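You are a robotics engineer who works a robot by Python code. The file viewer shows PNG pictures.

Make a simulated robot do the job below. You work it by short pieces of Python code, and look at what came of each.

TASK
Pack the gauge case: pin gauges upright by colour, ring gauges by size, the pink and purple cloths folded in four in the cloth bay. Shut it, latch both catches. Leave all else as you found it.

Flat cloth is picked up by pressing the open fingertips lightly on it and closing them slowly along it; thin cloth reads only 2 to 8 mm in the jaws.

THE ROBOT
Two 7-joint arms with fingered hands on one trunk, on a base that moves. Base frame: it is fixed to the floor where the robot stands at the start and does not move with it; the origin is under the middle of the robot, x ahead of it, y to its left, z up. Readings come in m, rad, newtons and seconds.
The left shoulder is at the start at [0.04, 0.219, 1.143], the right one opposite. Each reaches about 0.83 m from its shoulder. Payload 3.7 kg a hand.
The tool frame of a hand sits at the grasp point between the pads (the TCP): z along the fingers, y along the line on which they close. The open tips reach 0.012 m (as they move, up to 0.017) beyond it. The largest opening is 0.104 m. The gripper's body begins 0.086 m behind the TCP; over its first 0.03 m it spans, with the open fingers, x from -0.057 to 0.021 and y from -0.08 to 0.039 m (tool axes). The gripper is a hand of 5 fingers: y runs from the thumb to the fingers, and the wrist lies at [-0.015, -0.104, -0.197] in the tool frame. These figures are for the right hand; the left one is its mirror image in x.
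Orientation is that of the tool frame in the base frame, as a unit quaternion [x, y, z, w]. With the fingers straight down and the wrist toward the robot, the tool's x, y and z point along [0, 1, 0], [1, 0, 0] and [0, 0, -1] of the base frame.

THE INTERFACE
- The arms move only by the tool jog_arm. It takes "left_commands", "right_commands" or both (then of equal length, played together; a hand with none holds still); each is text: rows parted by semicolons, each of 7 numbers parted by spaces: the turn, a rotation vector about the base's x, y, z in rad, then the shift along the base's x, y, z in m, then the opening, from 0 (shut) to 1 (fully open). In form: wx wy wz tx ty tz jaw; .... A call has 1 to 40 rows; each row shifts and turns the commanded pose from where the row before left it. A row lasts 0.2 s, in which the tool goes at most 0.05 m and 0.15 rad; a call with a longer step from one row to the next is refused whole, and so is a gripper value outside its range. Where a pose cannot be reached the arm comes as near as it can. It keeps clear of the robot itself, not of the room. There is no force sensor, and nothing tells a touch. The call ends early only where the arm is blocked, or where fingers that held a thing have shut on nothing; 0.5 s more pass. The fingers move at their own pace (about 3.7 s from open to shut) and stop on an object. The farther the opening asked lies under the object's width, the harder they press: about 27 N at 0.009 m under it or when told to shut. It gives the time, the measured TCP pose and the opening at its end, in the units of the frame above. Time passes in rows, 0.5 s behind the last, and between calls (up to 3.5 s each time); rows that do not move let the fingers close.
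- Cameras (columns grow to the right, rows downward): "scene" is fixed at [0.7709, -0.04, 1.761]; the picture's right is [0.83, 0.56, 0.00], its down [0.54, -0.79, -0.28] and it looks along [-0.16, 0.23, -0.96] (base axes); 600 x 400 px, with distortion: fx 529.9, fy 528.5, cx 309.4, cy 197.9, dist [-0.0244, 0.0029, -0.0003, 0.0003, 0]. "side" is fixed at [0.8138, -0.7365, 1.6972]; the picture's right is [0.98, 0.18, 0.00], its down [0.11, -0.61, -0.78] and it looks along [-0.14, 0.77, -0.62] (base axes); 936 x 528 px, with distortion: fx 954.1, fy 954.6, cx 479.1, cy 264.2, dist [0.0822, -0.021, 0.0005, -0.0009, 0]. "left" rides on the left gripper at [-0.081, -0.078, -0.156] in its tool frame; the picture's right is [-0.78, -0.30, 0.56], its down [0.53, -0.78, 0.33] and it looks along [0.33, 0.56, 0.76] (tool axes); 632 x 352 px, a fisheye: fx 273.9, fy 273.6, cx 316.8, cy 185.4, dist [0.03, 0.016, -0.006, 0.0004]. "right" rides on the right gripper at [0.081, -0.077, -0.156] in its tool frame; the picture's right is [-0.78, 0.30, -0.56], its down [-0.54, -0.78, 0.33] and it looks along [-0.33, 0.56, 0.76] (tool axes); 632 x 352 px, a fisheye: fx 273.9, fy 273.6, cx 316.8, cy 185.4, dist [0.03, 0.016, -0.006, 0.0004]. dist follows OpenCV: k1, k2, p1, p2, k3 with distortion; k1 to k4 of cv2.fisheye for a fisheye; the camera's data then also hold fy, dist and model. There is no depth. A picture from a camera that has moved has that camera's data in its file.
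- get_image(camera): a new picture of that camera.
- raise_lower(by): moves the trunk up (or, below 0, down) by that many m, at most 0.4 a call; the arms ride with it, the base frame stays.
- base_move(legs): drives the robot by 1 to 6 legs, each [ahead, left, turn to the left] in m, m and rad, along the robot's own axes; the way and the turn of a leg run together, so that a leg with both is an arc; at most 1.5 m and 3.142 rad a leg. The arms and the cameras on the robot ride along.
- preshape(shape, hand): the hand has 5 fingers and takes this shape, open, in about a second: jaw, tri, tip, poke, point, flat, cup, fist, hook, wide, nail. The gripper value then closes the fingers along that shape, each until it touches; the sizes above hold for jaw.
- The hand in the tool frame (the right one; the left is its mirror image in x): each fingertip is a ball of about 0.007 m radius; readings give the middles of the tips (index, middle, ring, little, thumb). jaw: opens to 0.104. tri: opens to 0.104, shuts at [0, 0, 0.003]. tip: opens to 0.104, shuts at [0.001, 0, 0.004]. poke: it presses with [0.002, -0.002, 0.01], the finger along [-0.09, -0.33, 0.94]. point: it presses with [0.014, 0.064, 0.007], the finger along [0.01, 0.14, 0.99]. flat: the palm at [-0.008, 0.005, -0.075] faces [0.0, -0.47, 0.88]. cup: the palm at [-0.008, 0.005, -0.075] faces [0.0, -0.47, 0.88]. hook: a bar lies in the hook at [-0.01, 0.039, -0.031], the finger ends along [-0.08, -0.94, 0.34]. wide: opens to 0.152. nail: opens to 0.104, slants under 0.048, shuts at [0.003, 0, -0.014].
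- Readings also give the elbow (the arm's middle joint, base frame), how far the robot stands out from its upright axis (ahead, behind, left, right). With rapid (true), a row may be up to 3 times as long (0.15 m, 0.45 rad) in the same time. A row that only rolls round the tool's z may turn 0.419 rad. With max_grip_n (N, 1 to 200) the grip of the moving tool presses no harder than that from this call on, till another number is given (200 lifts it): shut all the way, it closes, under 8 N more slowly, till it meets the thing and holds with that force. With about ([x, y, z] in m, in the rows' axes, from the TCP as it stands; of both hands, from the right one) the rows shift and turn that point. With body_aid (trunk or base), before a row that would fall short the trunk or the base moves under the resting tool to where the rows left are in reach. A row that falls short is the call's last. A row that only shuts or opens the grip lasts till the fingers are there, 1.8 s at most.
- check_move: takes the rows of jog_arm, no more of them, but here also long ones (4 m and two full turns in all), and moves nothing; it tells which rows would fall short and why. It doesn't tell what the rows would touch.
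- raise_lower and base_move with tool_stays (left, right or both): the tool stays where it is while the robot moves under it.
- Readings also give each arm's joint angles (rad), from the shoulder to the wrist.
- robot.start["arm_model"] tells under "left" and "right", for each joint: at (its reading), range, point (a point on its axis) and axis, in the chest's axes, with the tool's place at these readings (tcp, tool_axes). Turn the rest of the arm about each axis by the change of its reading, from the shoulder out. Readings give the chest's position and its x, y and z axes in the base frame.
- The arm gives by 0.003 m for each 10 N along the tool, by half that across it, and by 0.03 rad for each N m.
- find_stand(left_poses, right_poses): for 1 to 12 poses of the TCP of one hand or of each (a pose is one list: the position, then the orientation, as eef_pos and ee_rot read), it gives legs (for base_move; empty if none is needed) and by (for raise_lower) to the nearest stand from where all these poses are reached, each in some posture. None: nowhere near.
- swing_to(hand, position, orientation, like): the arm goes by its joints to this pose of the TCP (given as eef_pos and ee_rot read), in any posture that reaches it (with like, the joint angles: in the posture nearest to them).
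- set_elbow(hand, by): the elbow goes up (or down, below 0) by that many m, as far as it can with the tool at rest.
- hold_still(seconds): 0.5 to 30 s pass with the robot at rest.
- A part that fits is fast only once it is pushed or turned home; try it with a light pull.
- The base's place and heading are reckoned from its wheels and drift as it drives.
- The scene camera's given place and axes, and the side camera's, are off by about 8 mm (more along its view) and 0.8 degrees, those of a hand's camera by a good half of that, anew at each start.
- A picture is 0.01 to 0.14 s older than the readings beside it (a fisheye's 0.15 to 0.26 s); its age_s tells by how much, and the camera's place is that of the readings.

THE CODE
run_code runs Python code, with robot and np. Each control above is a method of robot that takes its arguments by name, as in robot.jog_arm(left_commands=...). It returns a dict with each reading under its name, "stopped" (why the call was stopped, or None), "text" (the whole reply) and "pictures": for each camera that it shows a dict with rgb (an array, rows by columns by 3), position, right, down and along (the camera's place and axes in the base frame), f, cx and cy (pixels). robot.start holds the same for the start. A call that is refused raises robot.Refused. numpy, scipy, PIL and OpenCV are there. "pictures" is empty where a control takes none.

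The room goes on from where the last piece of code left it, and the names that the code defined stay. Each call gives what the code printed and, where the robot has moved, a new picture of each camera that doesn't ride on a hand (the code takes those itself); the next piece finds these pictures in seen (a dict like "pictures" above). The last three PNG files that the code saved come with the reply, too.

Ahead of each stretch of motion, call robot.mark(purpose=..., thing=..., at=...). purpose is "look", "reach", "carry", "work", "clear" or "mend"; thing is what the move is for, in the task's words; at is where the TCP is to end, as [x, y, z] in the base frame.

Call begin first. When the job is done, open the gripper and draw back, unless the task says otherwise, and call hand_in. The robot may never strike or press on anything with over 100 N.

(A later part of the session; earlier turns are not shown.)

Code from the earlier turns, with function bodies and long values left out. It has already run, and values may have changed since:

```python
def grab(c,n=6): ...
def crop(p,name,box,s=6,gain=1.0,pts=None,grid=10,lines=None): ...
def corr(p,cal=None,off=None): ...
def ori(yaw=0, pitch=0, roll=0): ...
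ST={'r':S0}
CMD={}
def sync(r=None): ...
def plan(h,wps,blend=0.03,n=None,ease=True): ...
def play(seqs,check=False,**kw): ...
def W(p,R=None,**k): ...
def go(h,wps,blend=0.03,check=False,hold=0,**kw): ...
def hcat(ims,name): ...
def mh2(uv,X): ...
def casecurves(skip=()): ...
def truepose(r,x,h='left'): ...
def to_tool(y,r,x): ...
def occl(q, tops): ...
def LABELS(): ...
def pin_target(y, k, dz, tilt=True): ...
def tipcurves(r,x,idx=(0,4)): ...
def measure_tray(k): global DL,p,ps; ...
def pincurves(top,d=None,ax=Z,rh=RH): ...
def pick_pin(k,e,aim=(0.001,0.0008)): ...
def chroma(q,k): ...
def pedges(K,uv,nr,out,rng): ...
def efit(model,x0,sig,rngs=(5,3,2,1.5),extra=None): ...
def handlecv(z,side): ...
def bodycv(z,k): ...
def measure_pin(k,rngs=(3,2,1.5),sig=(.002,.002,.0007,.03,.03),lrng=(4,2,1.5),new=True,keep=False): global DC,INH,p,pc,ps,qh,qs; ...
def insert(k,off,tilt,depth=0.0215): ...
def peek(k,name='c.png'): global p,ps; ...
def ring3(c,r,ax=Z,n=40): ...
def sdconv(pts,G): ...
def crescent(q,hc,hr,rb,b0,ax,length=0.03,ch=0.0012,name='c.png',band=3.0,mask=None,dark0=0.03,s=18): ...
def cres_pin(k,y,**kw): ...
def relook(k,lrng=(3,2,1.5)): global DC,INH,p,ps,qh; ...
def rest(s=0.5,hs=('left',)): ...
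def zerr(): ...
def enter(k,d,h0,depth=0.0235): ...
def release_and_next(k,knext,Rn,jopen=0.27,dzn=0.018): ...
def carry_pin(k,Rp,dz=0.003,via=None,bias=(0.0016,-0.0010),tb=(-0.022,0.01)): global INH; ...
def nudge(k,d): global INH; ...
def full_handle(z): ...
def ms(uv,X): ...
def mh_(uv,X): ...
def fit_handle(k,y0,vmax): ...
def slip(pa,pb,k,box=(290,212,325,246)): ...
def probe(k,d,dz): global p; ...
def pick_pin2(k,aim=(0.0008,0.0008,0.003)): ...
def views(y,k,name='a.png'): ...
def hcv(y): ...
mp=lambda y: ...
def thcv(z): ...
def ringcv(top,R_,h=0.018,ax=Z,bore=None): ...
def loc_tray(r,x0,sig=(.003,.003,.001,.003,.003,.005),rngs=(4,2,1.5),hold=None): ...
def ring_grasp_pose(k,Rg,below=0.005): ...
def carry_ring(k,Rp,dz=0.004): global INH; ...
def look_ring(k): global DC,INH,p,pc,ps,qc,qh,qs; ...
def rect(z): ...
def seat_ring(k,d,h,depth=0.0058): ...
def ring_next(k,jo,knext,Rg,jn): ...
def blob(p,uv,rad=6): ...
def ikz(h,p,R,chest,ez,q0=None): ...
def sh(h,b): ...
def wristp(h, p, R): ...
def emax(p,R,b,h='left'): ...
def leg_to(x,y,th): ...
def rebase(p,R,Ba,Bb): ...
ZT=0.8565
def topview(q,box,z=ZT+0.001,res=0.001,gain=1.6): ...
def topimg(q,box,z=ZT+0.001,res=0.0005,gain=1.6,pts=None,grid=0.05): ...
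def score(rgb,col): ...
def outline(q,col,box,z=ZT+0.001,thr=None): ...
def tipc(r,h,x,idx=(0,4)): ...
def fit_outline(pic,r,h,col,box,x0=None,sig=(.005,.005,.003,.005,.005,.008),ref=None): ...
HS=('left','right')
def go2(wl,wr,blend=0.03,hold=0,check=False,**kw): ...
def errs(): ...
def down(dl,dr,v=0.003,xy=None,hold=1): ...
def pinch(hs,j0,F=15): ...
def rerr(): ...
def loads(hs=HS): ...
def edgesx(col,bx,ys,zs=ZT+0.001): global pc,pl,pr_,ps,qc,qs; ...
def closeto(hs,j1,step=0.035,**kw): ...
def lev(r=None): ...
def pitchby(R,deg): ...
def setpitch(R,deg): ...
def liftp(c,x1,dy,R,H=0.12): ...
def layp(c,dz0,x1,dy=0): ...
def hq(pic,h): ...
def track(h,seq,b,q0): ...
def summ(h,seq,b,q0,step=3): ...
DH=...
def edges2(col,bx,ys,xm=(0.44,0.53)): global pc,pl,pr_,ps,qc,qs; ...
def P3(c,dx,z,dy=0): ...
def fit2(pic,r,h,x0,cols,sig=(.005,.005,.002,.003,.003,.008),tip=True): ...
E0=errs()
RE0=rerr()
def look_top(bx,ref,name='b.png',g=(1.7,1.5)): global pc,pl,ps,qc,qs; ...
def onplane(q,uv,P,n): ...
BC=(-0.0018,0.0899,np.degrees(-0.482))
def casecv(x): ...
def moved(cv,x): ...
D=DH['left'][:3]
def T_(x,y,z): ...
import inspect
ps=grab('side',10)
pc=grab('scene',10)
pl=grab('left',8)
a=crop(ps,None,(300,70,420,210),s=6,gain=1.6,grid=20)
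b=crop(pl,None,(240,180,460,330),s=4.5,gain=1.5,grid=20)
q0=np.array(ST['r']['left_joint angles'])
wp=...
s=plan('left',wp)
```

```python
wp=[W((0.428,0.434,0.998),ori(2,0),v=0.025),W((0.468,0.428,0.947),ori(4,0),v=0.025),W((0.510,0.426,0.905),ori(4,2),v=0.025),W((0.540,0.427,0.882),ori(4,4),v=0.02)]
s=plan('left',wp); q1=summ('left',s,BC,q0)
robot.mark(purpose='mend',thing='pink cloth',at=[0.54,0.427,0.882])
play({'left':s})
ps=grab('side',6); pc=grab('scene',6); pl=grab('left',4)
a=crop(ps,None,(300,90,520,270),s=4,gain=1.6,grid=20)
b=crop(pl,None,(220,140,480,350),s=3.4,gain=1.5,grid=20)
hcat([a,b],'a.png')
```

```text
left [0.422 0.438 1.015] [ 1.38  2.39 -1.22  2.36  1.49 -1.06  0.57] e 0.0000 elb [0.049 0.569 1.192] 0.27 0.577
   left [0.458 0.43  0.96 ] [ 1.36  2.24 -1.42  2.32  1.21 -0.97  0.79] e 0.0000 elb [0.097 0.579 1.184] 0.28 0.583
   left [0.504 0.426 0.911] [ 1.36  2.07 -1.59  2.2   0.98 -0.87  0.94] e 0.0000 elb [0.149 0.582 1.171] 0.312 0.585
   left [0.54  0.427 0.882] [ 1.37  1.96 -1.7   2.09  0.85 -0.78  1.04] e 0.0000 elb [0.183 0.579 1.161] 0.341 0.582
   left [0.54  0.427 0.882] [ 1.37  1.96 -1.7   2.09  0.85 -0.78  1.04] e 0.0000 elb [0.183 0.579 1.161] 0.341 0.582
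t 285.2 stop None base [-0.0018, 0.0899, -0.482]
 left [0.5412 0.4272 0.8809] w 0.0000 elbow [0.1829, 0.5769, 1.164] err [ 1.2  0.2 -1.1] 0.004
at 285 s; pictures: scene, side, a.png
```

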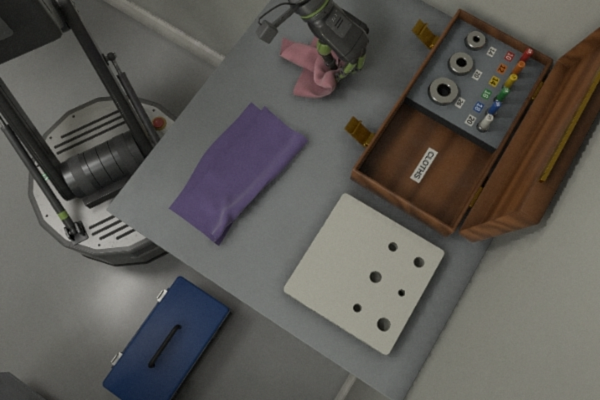

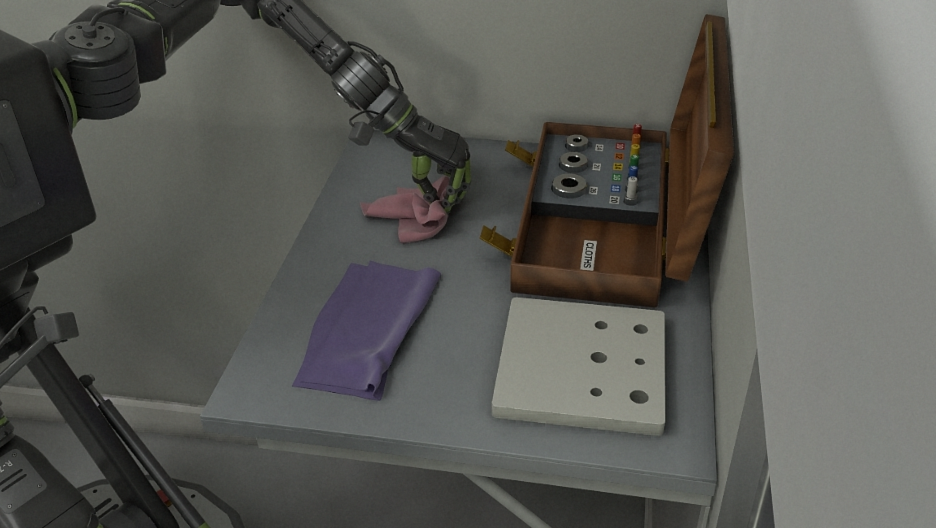

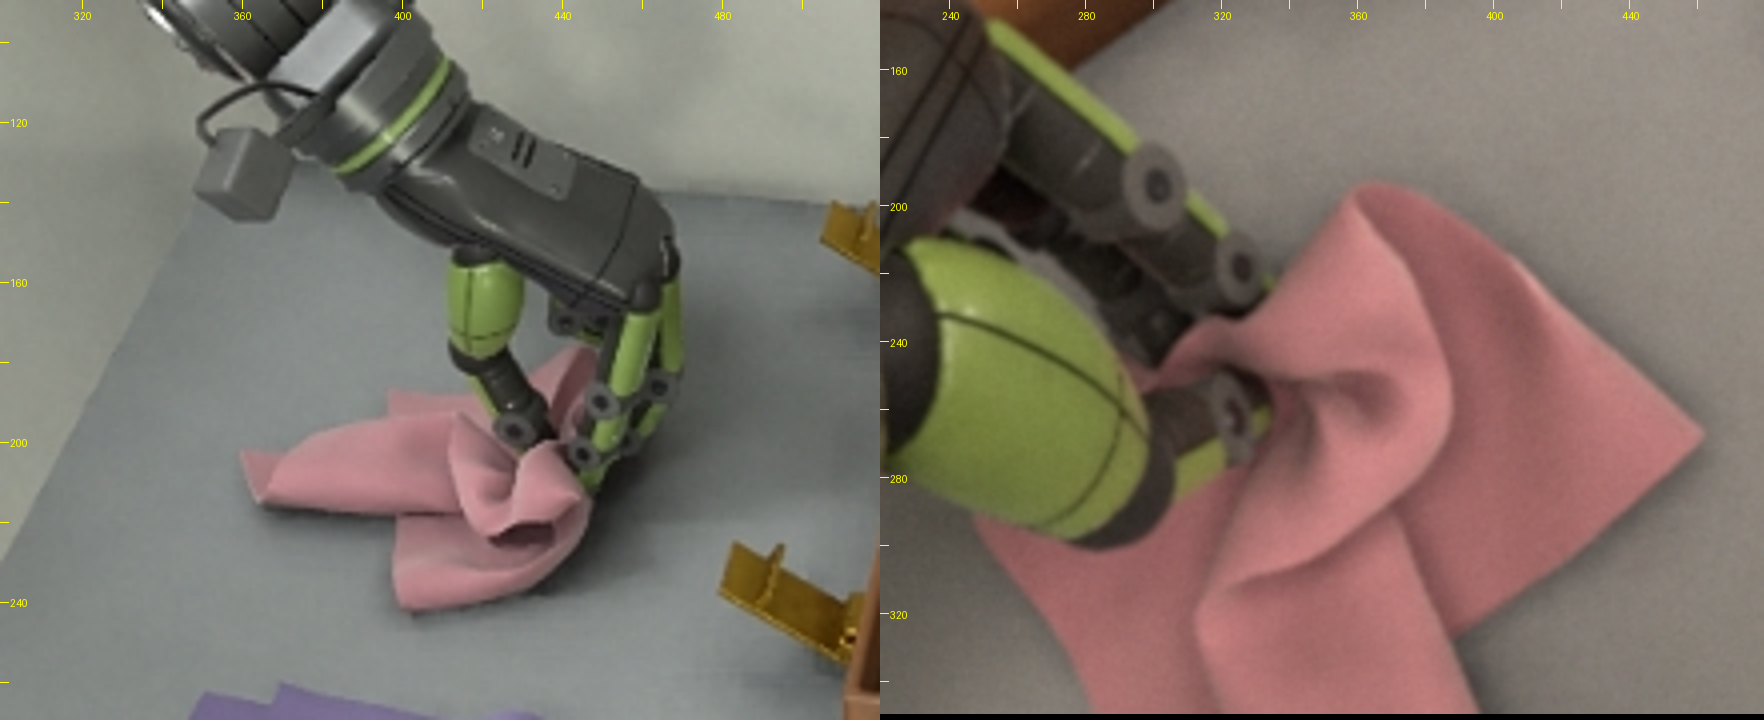

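```python
robot.mark(purpose='clear',thing='pink cloth',at=[0.555,0.42,0.95])
p0,R0=CMD['left']
seq=[]
for k in range(1,8):
    f=k/7; seq.append((p0+f*np.array([0.018,0.001,0.008]),ori(4,4+8*f),0.55))
seq+=[seq[-1]]*2
play({'left':seq})
robot.mark(purpose='reach',thing='purple cloth',at=T_(0.535,0.163,0.893).tolist())
wp=[W((0.556,0.425,0.945),ori(0,8),j=0.72),W((0.545,0.30,0.965),ori(-45,3)),W(T_(0.535,0.175,0.935),ori(-88,0)),W(T_(0.535,0.163,0.893),ori(-93,-0.3),v=0.02)]
s=plan('left',wp); print(len(s)); summ('left',s,BC,np.array(ST['r']['left_joint angles']))
play({'left':s}); lev()
ps=grab('side',6); pc=grab('scene',6); pl=grab('left',6)
a=crop(ps,None,(280,150,520,410),s=3.5,gain=1.6,grid=20)
b=crop(pl,None,(180,100,560,352),s=2.8,gain=1.5,grid=20)
hcat([a,b],'a.png')
```

```text
t 287.1 stop None base [-0.0018, 0.0899, -0.482]
 left [0.5598 0.4278 0.8888] w 0.0578 elbow [0.1779, 0.579, 1.1539] err [ 1.8 -0.2 -1.2] 0.004
18
   left [0.557 0.427 0.909] [ 1.42  1.99 -1.69  2.11  0.77 -0.75  1.05] e 0.0000 elb [0.174 0.581 1.158] 0.337 0.583
   left [0.553 0.386 0.951] [ 1.4   1.96 -1.49  2.08  1.24 -0.79  0.52] e 0.0000 elb [0.183 0.579 1.162] 0.343 0.581
   left [0.548 0.331 0.96 ] [ 1.43  1.86 -1.44  2.04  1.53 -0.83  0.1 ] e 0.0000 elb [0.214 0.573 1.156] 0.354 0.574
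   left [0.543 0.277 0.959] [ 1.45  1.71 -1.44  1.97  1.74 -0.9  -0.24] e 0.0000 elb [0.258 0.558 1.149] 0.371 0.559
   left [0.538 0.222 0.946] [ 1.44  1.53 -1.45  1.88  1.89 -0.98 -0.55] e 0.0000 elb [0.307 0.532 1.142] 0.392 0.532
   left [0.534 0.176 0.92 ] [ 1.4   1.35 -1.46  1.77  1.97 -1.04 -0.8 ] e 0.0000 elb [0.351 0.497 1.131] 0.417 0.498
   left [0.534 0.168 0.893] [ 1.36  1.31 -1.49  1.74  1.98 -1.01 -0.88] e 0.0000 elb [0.36  0.487 1.124] 0.425 0.488
t 291.3 stop None base [-0.0018, 0.0899, -0.482]
 left [0.5356 0.1671 0.8919] w 0.0759 elbow [0.361, 0.4879, 1.12] err [ 1.3 -1.  -1.1] 0.005
left told pitch -0.34 roll -0.24 true pitch -0.20 centres over table [31.1 30.8 90.1 32.6] xy [[0.525, 0.1174], [0.543, 0.1178], [0.5387, 0.2084]]
right told pitch -0.12 roll -0.20 true pitch 0.14 centres over table [119.  119.  123.8 119.8] xy [[0.4341, -0.3252], [0.4261, -0.3401], [0.367, -0.2973]]
at 291 s; pictures: scene, side, a.png
```

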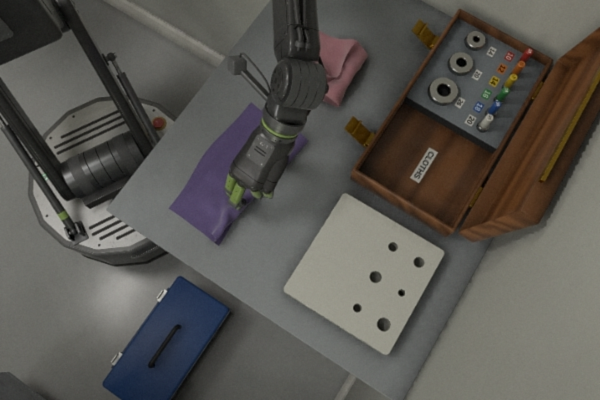

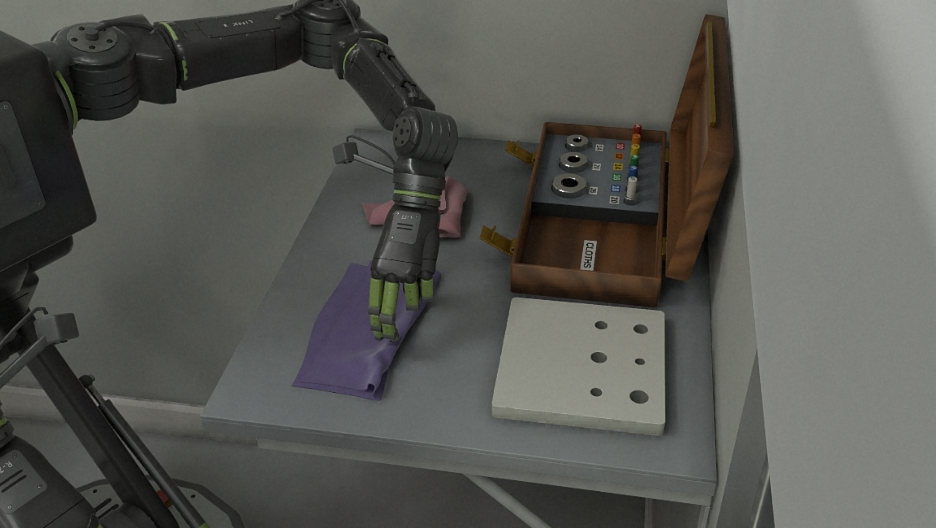

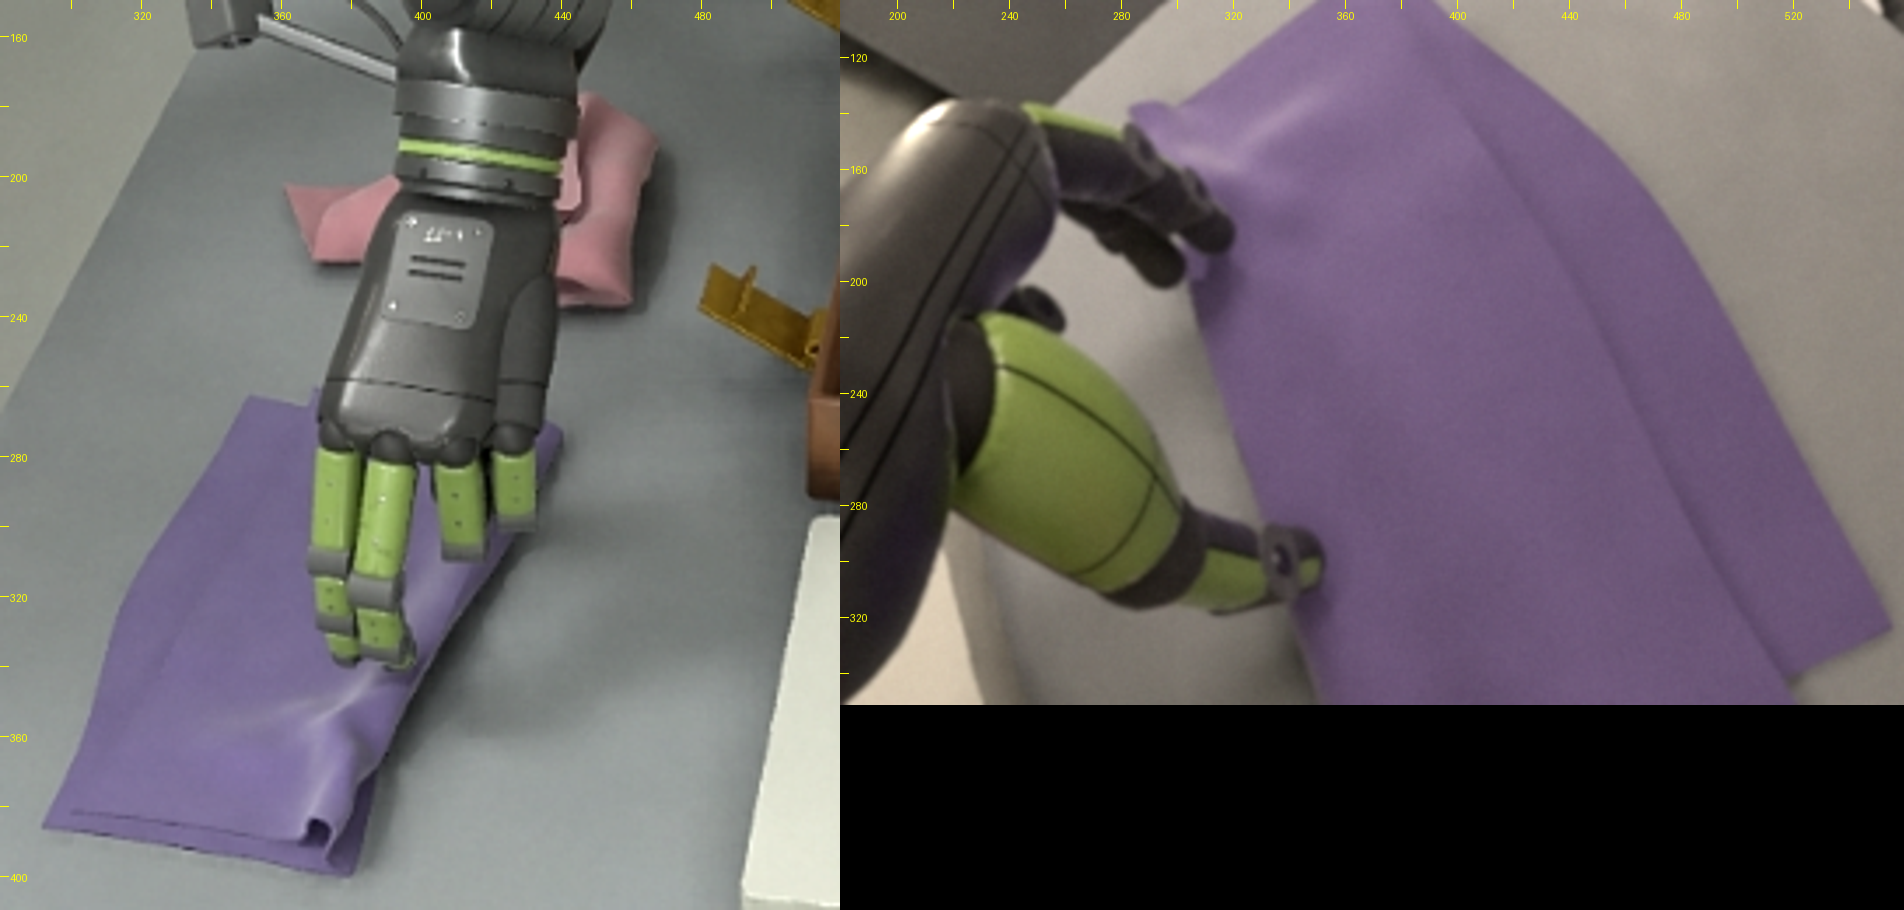

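```python
E0['left']=errs()['left'].copy(); RE0['left']=rerr()['left'].copy()
print(ST['r']['left_fingertips'])
robot.mark(purpose='work',thing='purple cloth',at=T_(0.529,0.163,0.868).tolist())
go('left',[W(T_(0.529,0.1635,0.876),ori(-94,0),v=0.008),W(T_(0.529,0.1635,0.868),ori(-94,0),v=0.004)],blend=0.002)
loads(['left']); lev()
ps=grab('side',6); pc=grab('scene',6); pl=grab('left',6)
a=crop(ps,None,(280,230,480,410),s=4.5,gain=1.7,grid=20)
b=crop(pl,None,(220,80,560,352),s=2.8,gain=1.5,grid=20)
hcat([a,b],'a.png')
```

```text
[[-0.0087, 0.0452, 0.0041], [0.0092, 0.0438, 0.0044], [0.0248, -0.0069, -0.0548], [0.0356, -0.0084, -0.0611], [-0.0003, -0.0464, 0.0029]]
t 292.7 stop None base [-0.0018, 0.0899, -0.482]
 left [0.5298 0.1671 0.8691] w 0.0756 elbow [0.358, 0.49, 1.115] err [ 1.5 -1.5  1.1] 0.009
   left load mm [ 0.2 -0.5  2.2] tool rot mrad [-6.5  8.4 -3.4] tips [[-0.0087, 0.0452, 0.0041], [0.0091, 0.0432, 0.0031], [-0.0003, -0.0464, 0.0029]]
left told pitch 0.34 roll 0.24 true pitch 0.47 centres over table [ 8.8  9.9 67.4  9.3] xy [[0.5186, 0.1176], [0.5365, 0.1183], [0.5335, 0.2083]]
right told pitch -0.06 roll -0.10 true pitch 0.20 centres over table [119.3 119.2 124.  119.9] xy [[0.434, -0.3252], [0.426, -0.3401], [0.3669, -0.2973]]
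at 293 s; pictures: scene, side, a.png
```

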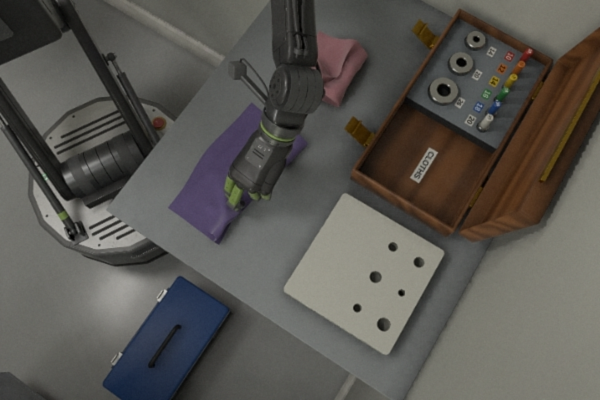

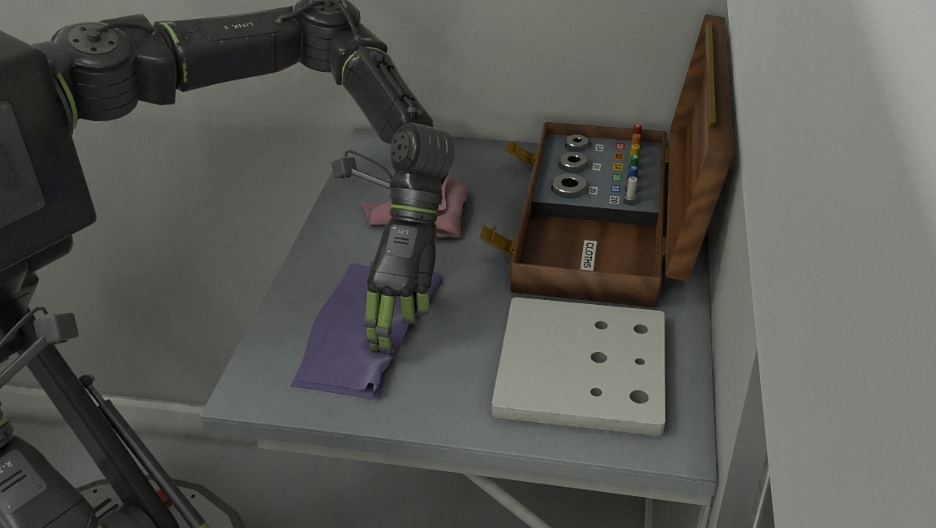

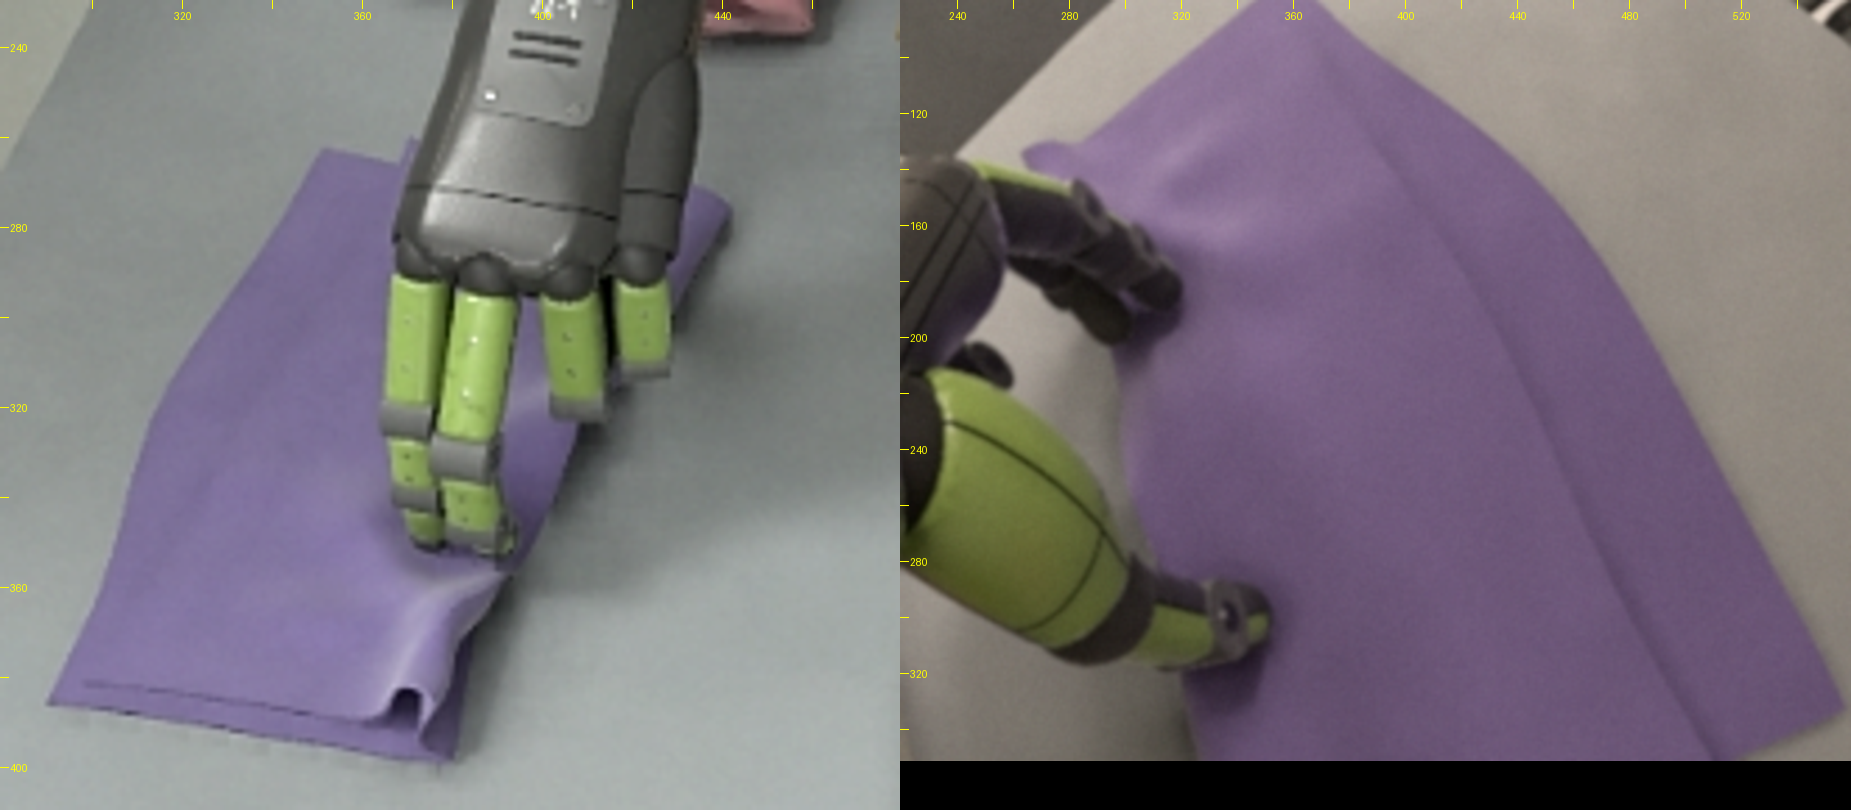

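```python
p0,R0=CMD['left']
js=np.arange(0.68,0.39,-0.04)
seq=[(p0,ori(-94,0.4),float(j)) for j in js]
play({'left':seq},max_grip_n=15)
loads(['left']); lev()
def looks(name='a.png',sb=(280,230,480,410),lb=(220,80,560,352)):
    global ps,pc,pl
    ps=grab('side',6); pc=grab('scene',6); pl=grab('left',6)
    a=crop(ps,None,sb,s=800/(sb[3]-sb[1]),gain=1.7,grid=20)
    b=crop(pl,None,lb,s=760/(lb[3]-lb[1]),gain=1.5,grid=20)
    hcat([a,b],name)
looks()
```

```text
t 296.5 stop None base [-0.0018, 0.0899, -0.482]
 left [0.5295 0.1665 0.8682] w 0.0277 elbow [0.3589, 0.4889, 1.1149] err [ 1.2 -2.1  0.2] 0.006
   left load mm [-0.1 -1.1  1.3] tool rot mrad [-3.5  8.5  4.6] tips [[-0.0075, 0.0199, 0.0027], [0.0086, 0.0202, 0.0028], [-0.0011, -0.0154, 0.0015]]
left told pitch 0.56 roll 0.25 true pitch 0.70 centres over table [ 9.2  9.2 74.  10. ] xy [[0.5212, 0.1422], [0.5372, 0.1406], [0.5303, 0.1769]]
right told pitch -0.06 roll -0.10 true pitch 0.20 centres over table [119.2 119.1 123.9 119.8] xy [[0.4341, -0.3253], [0.4261, -0.3402], [0.367, -0.2974]]
at 297 s; pictures: scene, side, a.png
```

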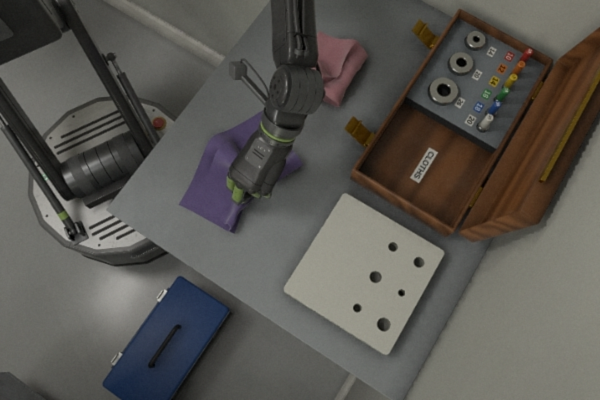

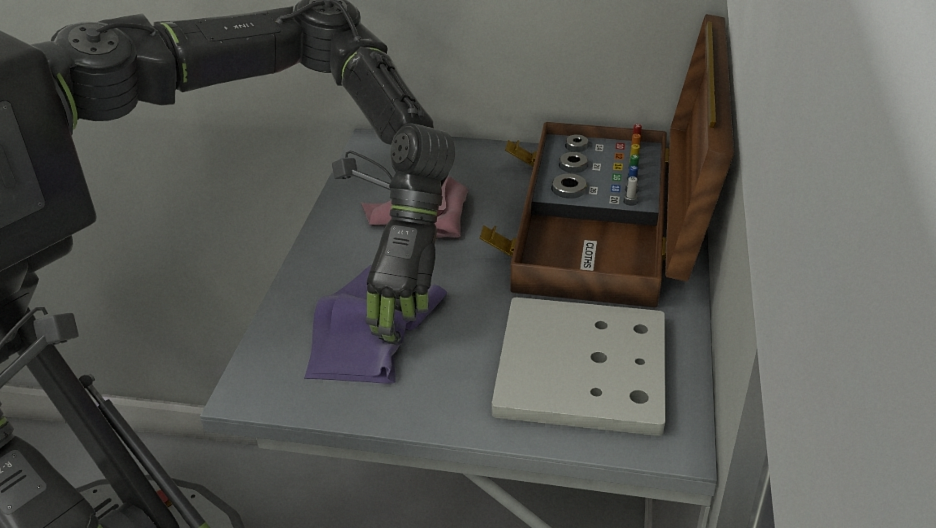

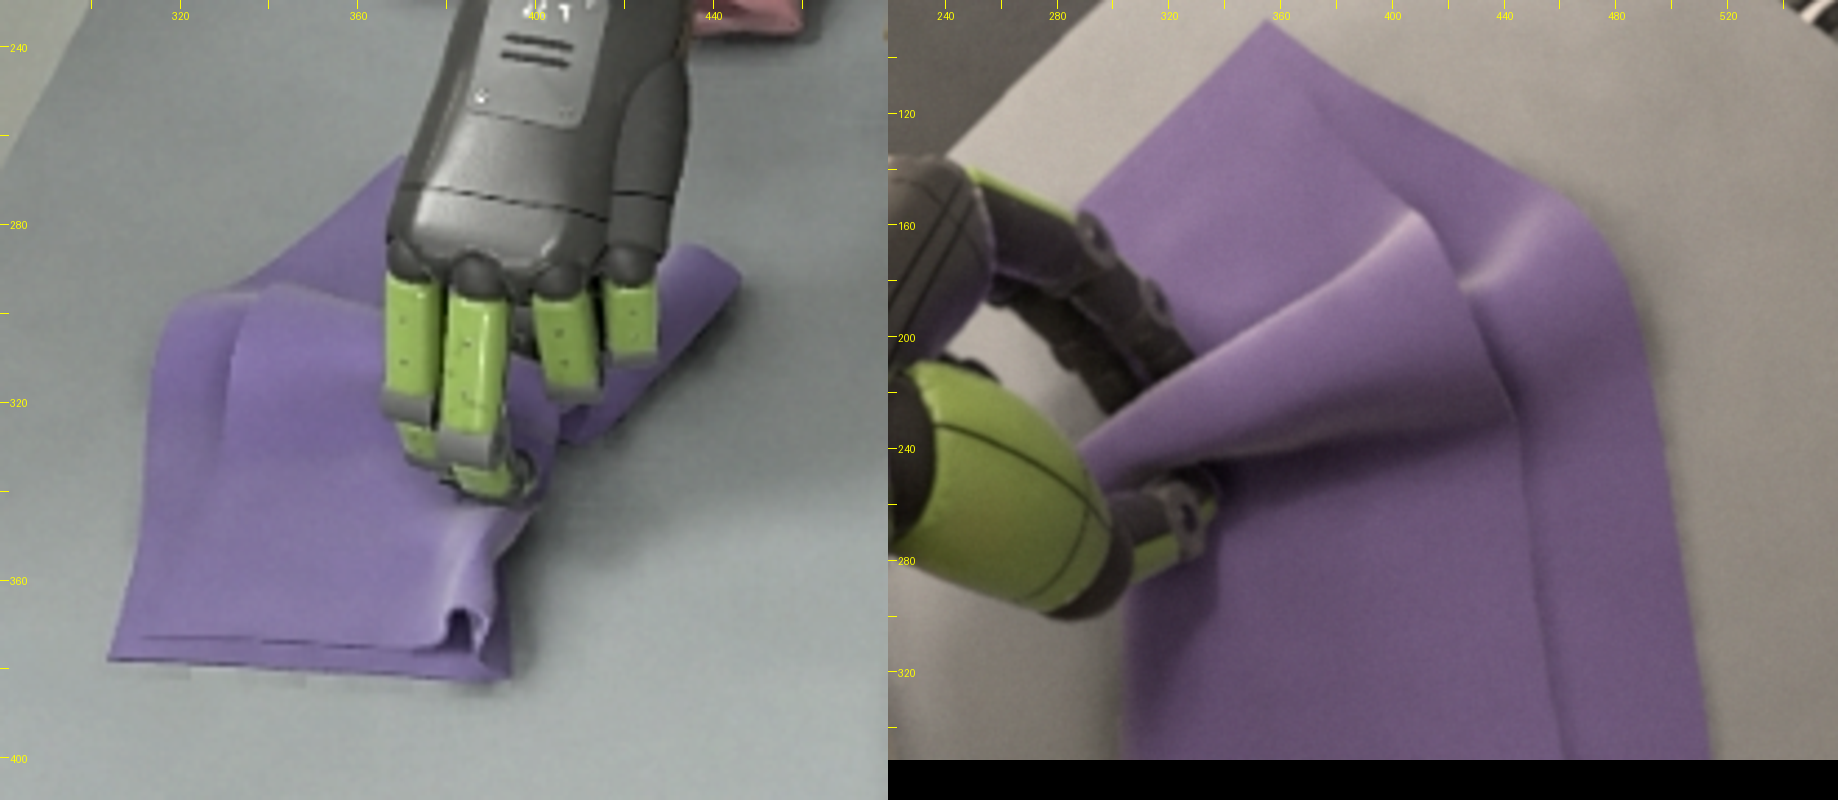

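```python
qs=corr(ps); qc=corr(pc); ql=hq(pl,'left')
bx=(0.40,0.62,0.02,0.32)
P,R=truepose(ST['r'],DH['left'],'left'); T=P+np.array(ST['r']['left_fingertips'])@R.T
hcat([topimg(q,bx,z=ZT+0.002,res=0.0004,gain=g,pts=T[[0,1,4]]) for q,g in((qc,1.5),(ql,1.5))],'a.png')
topimg(qs,bx,z=ZT+0.002,res=0.0004,gain=1.7,pts=T[[0,1,4]]).save('b.png')
```

```text
at 297 s; pictures: a.png, b.png
```

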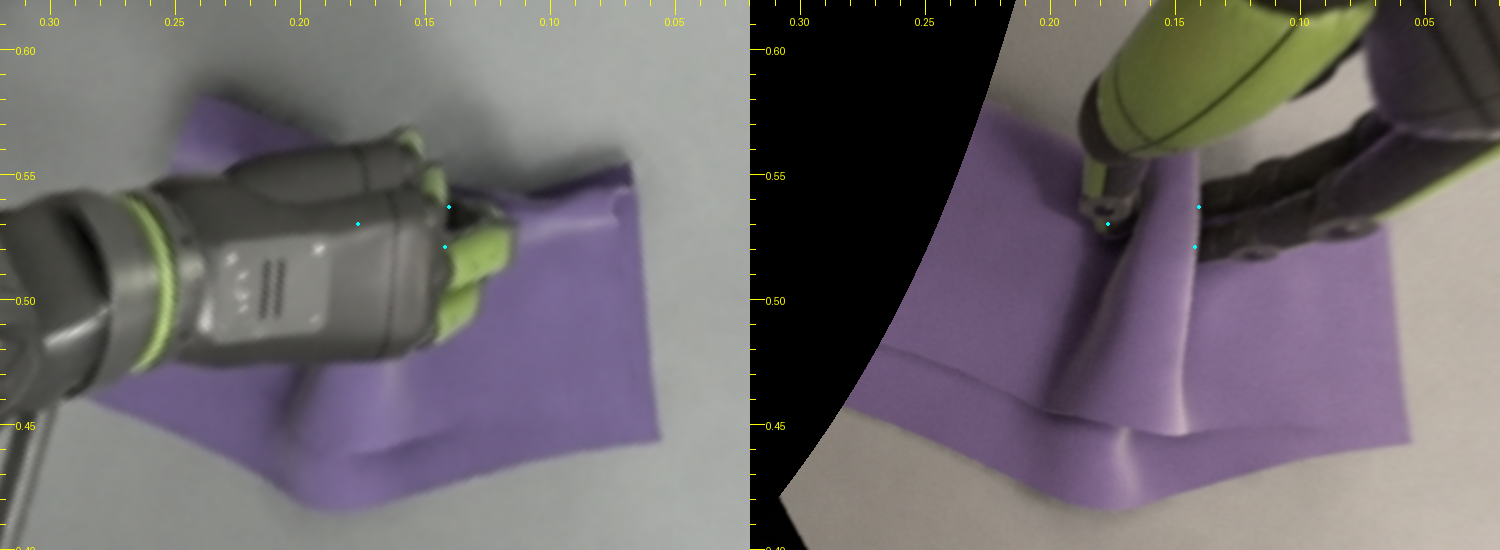

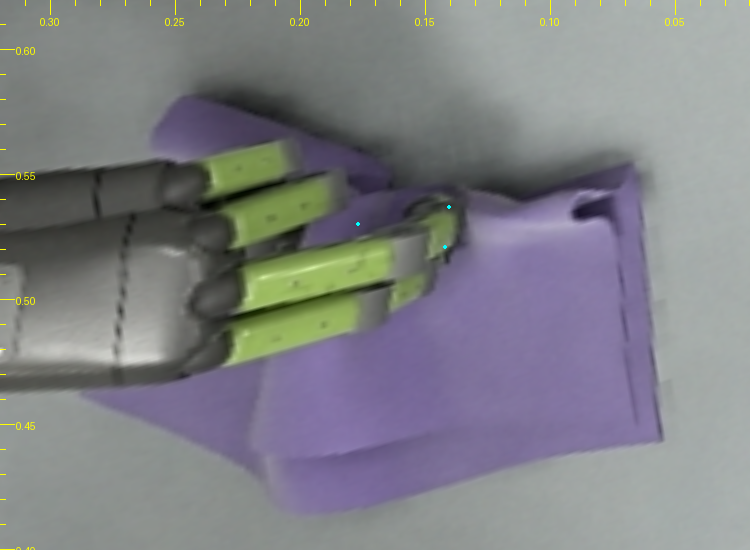

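```python
p0,R0=CMD['left']
robot.mark(purpose='reach',thing='purple cloth',at=T_(0.483,0.172,0.876).tolist())
seq=[(p0+[0,0,0.006],R0,0.36),(p0+[-0.001,0,0.010],R0,0.52),(p0+[-0.004,0.0005,0.011],ori(-95,0.2),0.52)]
pe=T_(0.482,0.173,0.8765)
for f in (0.2,0.45,0.7,0.9,1.0):
    seq.append((seq[2][0]+f*(pe-seq[2][0]),ori(-95-3*f,0.2),0.52))
play({'left':seq}); lev()
looks()
qs=corr(ps); qc=corr(pc); ql=hq(pl,'left')
P,R=truepose(ST['r'],DH['left'],'left'); T=P+np.array(ST['r']['left_fingertips'])@R.T
hcat([topimg(q,bx,z=ZT+0.002,res=0.0004,gain=g,pts=T[[0,1,4]]) for q,g in((qc,1.5),(ql,1.5))],'b.png')
```

```text
t 298.8 stop None base [-0.0018, 0.0899, -0.482]
 left [0.482  0.1777 0.876 ] w 0.0519 elbow [0.3359, 0.511, 1.1241] err [ 0.7 -0.4 -0.5] 0.002
left told pitch 0.24 roll -0.10 true pitch 0.37 centres over table [15.3 15.5 75.4 16.3] xy [[0.4703, 0.1401], [0.486, 0.1376], [0.4879, 0.2067]]
right told pitch -0.12 roll -0.20 true pitch 0.14 centres over table [119.1 119.1 123.9 119.9] xy [[0.4342, -0.3252], [0.4262, -0.3401], [0.3671, -0.2973]]
at 299 s; pictures: scene, side, a.png, b.png
```

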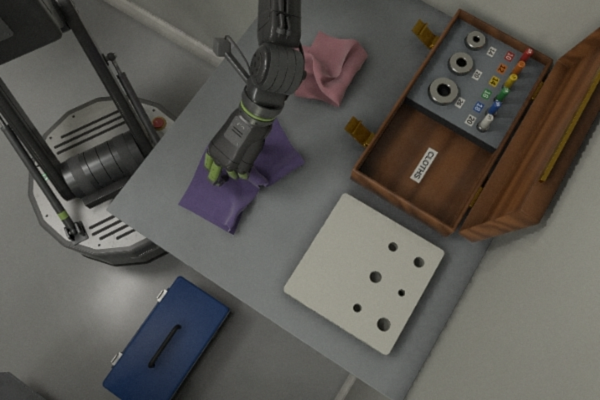

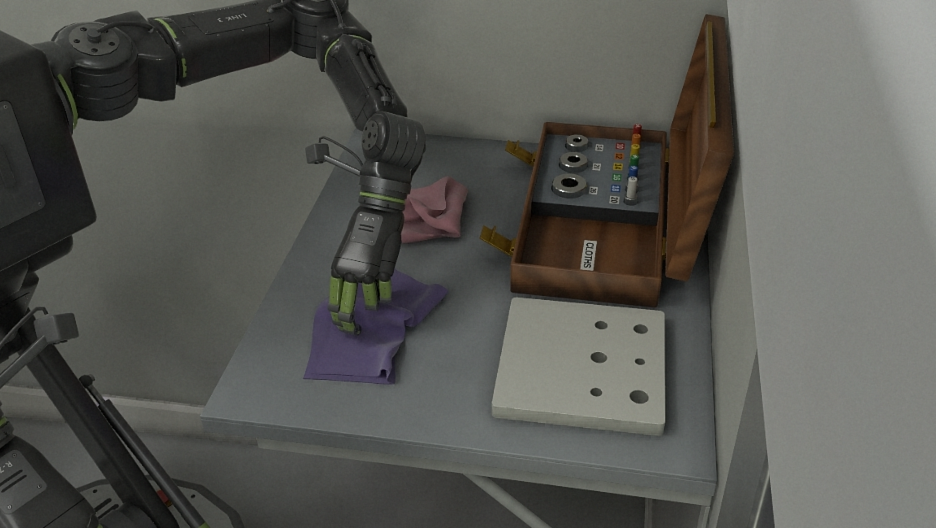

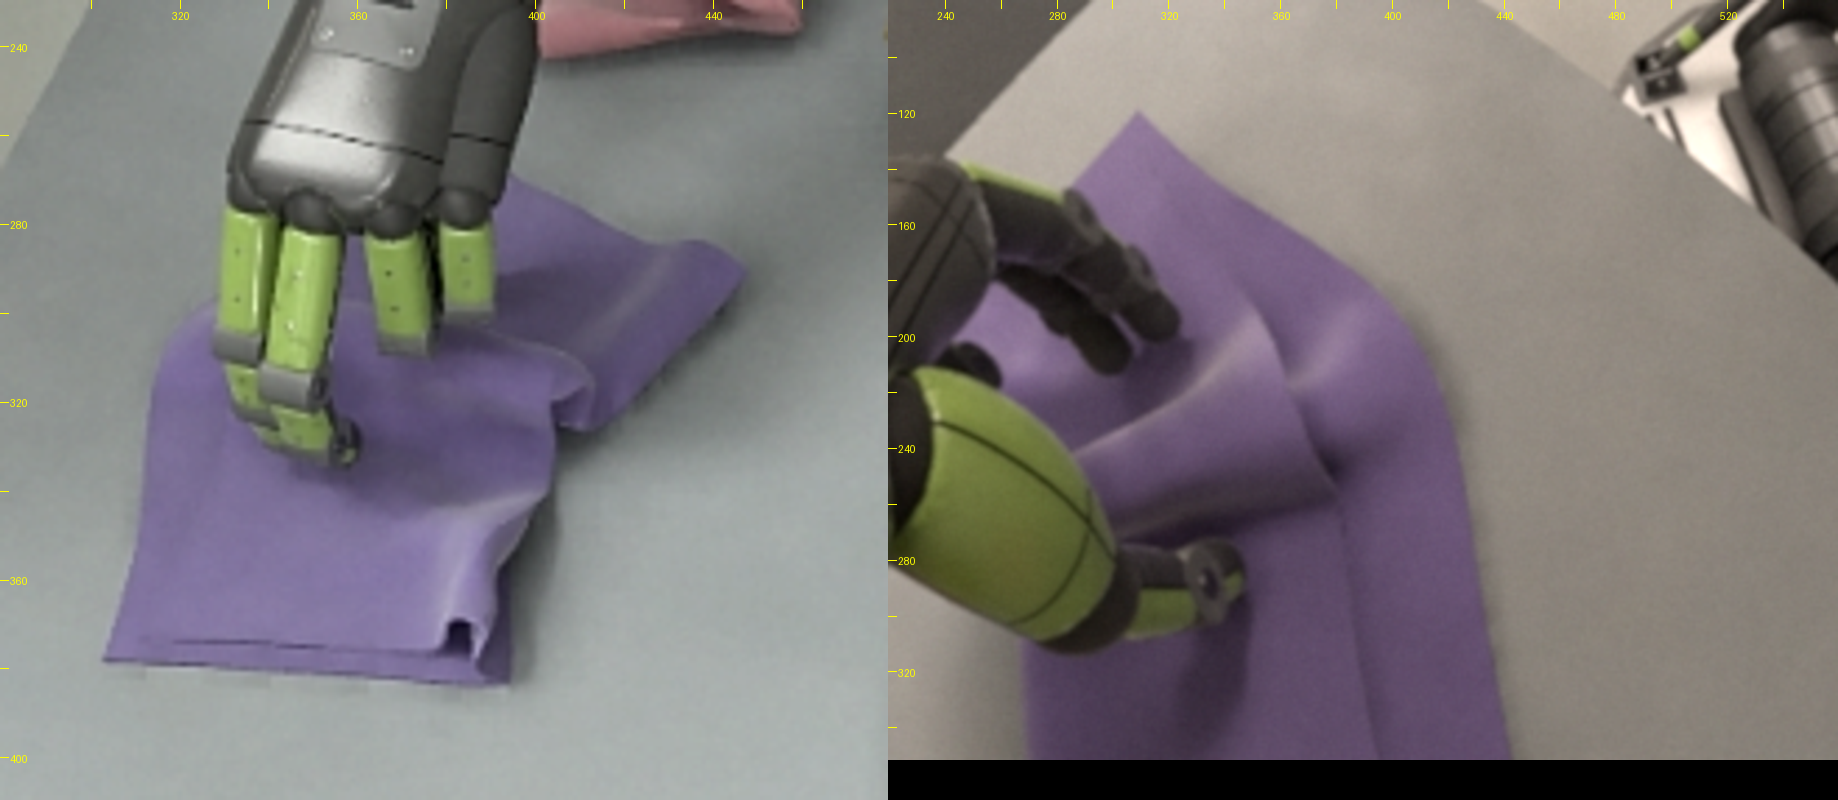

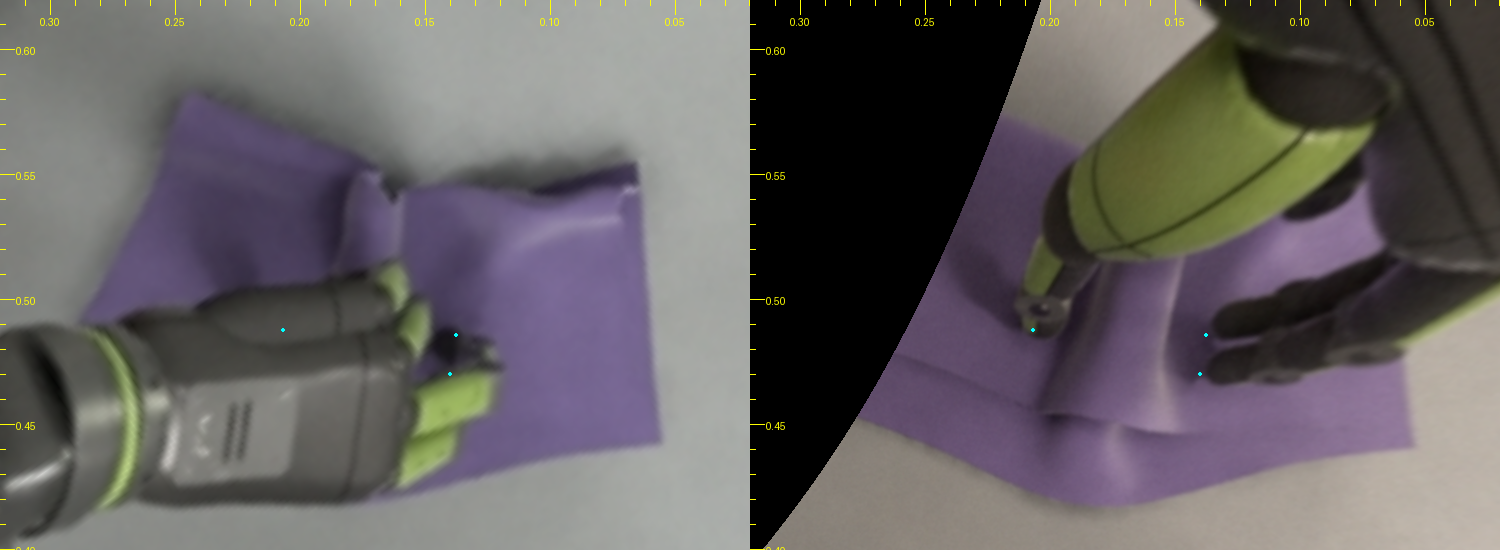

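```python
E0['left']=errs()['left'].copy(); RE0['left']=rerr()['left'].copy()
robot.mark(purpose='work',thing='purple cloth',at=T_(0.482,0.173,0.868).tolist())
pe=T_(0.482,0.173,0.8668); R=ori(-98,0.4)
seq=[(T_(0.482,0.173,0.872),R,0.52),(T_(0.482,0.173,0.8685),R,0.52),(pe,R,0.52),(pe,R,0.52)]
seq+=[(pe,ori(-98,0.4+0.04*k),float(j)) for k,j in enumerate(np.arange(0.48,0.27,-0.04))]
play({'left':seq},max_grip_n=15)
loads(['left']); lev(); looks()
```

```text
t 302.4 stop None base [-0.0018, 0.0899, -0.482]
 left [0.4828 0.1762 0.868 ] w 0.0215 elbow [0.3371, 0.5101, 1.1219] err [ 1.5 -1.9  1.2] 0.004
   left load mm [ 0.8 -1.5  1.7] tool rot mrad [-0.9  2.6 -4. ] tips [[-0.0078, 0.0146, 0.0021], [0.0091, 0.0157, 0.0021], [-0.0008, -0.0097, 0.0002]]
left told pitch 0.69 roll 0.05 true pitch 0.82 centres over table [ 9.6  9.6 74.5 11.1] xy [[0.4737, 0.1578], [0.4903, 0.1543], [0.4841, 0.1809]]
right told pitch -0.06 roll -0.10 true pitch 0.20 centres over table [119.2 119.1 123.9 119.8] xy [[0.4341, -0.3253], [0.4261, -0.3402], [0.367, -0.2974]]
at 303 s; pictures: scene, side, a.png
```

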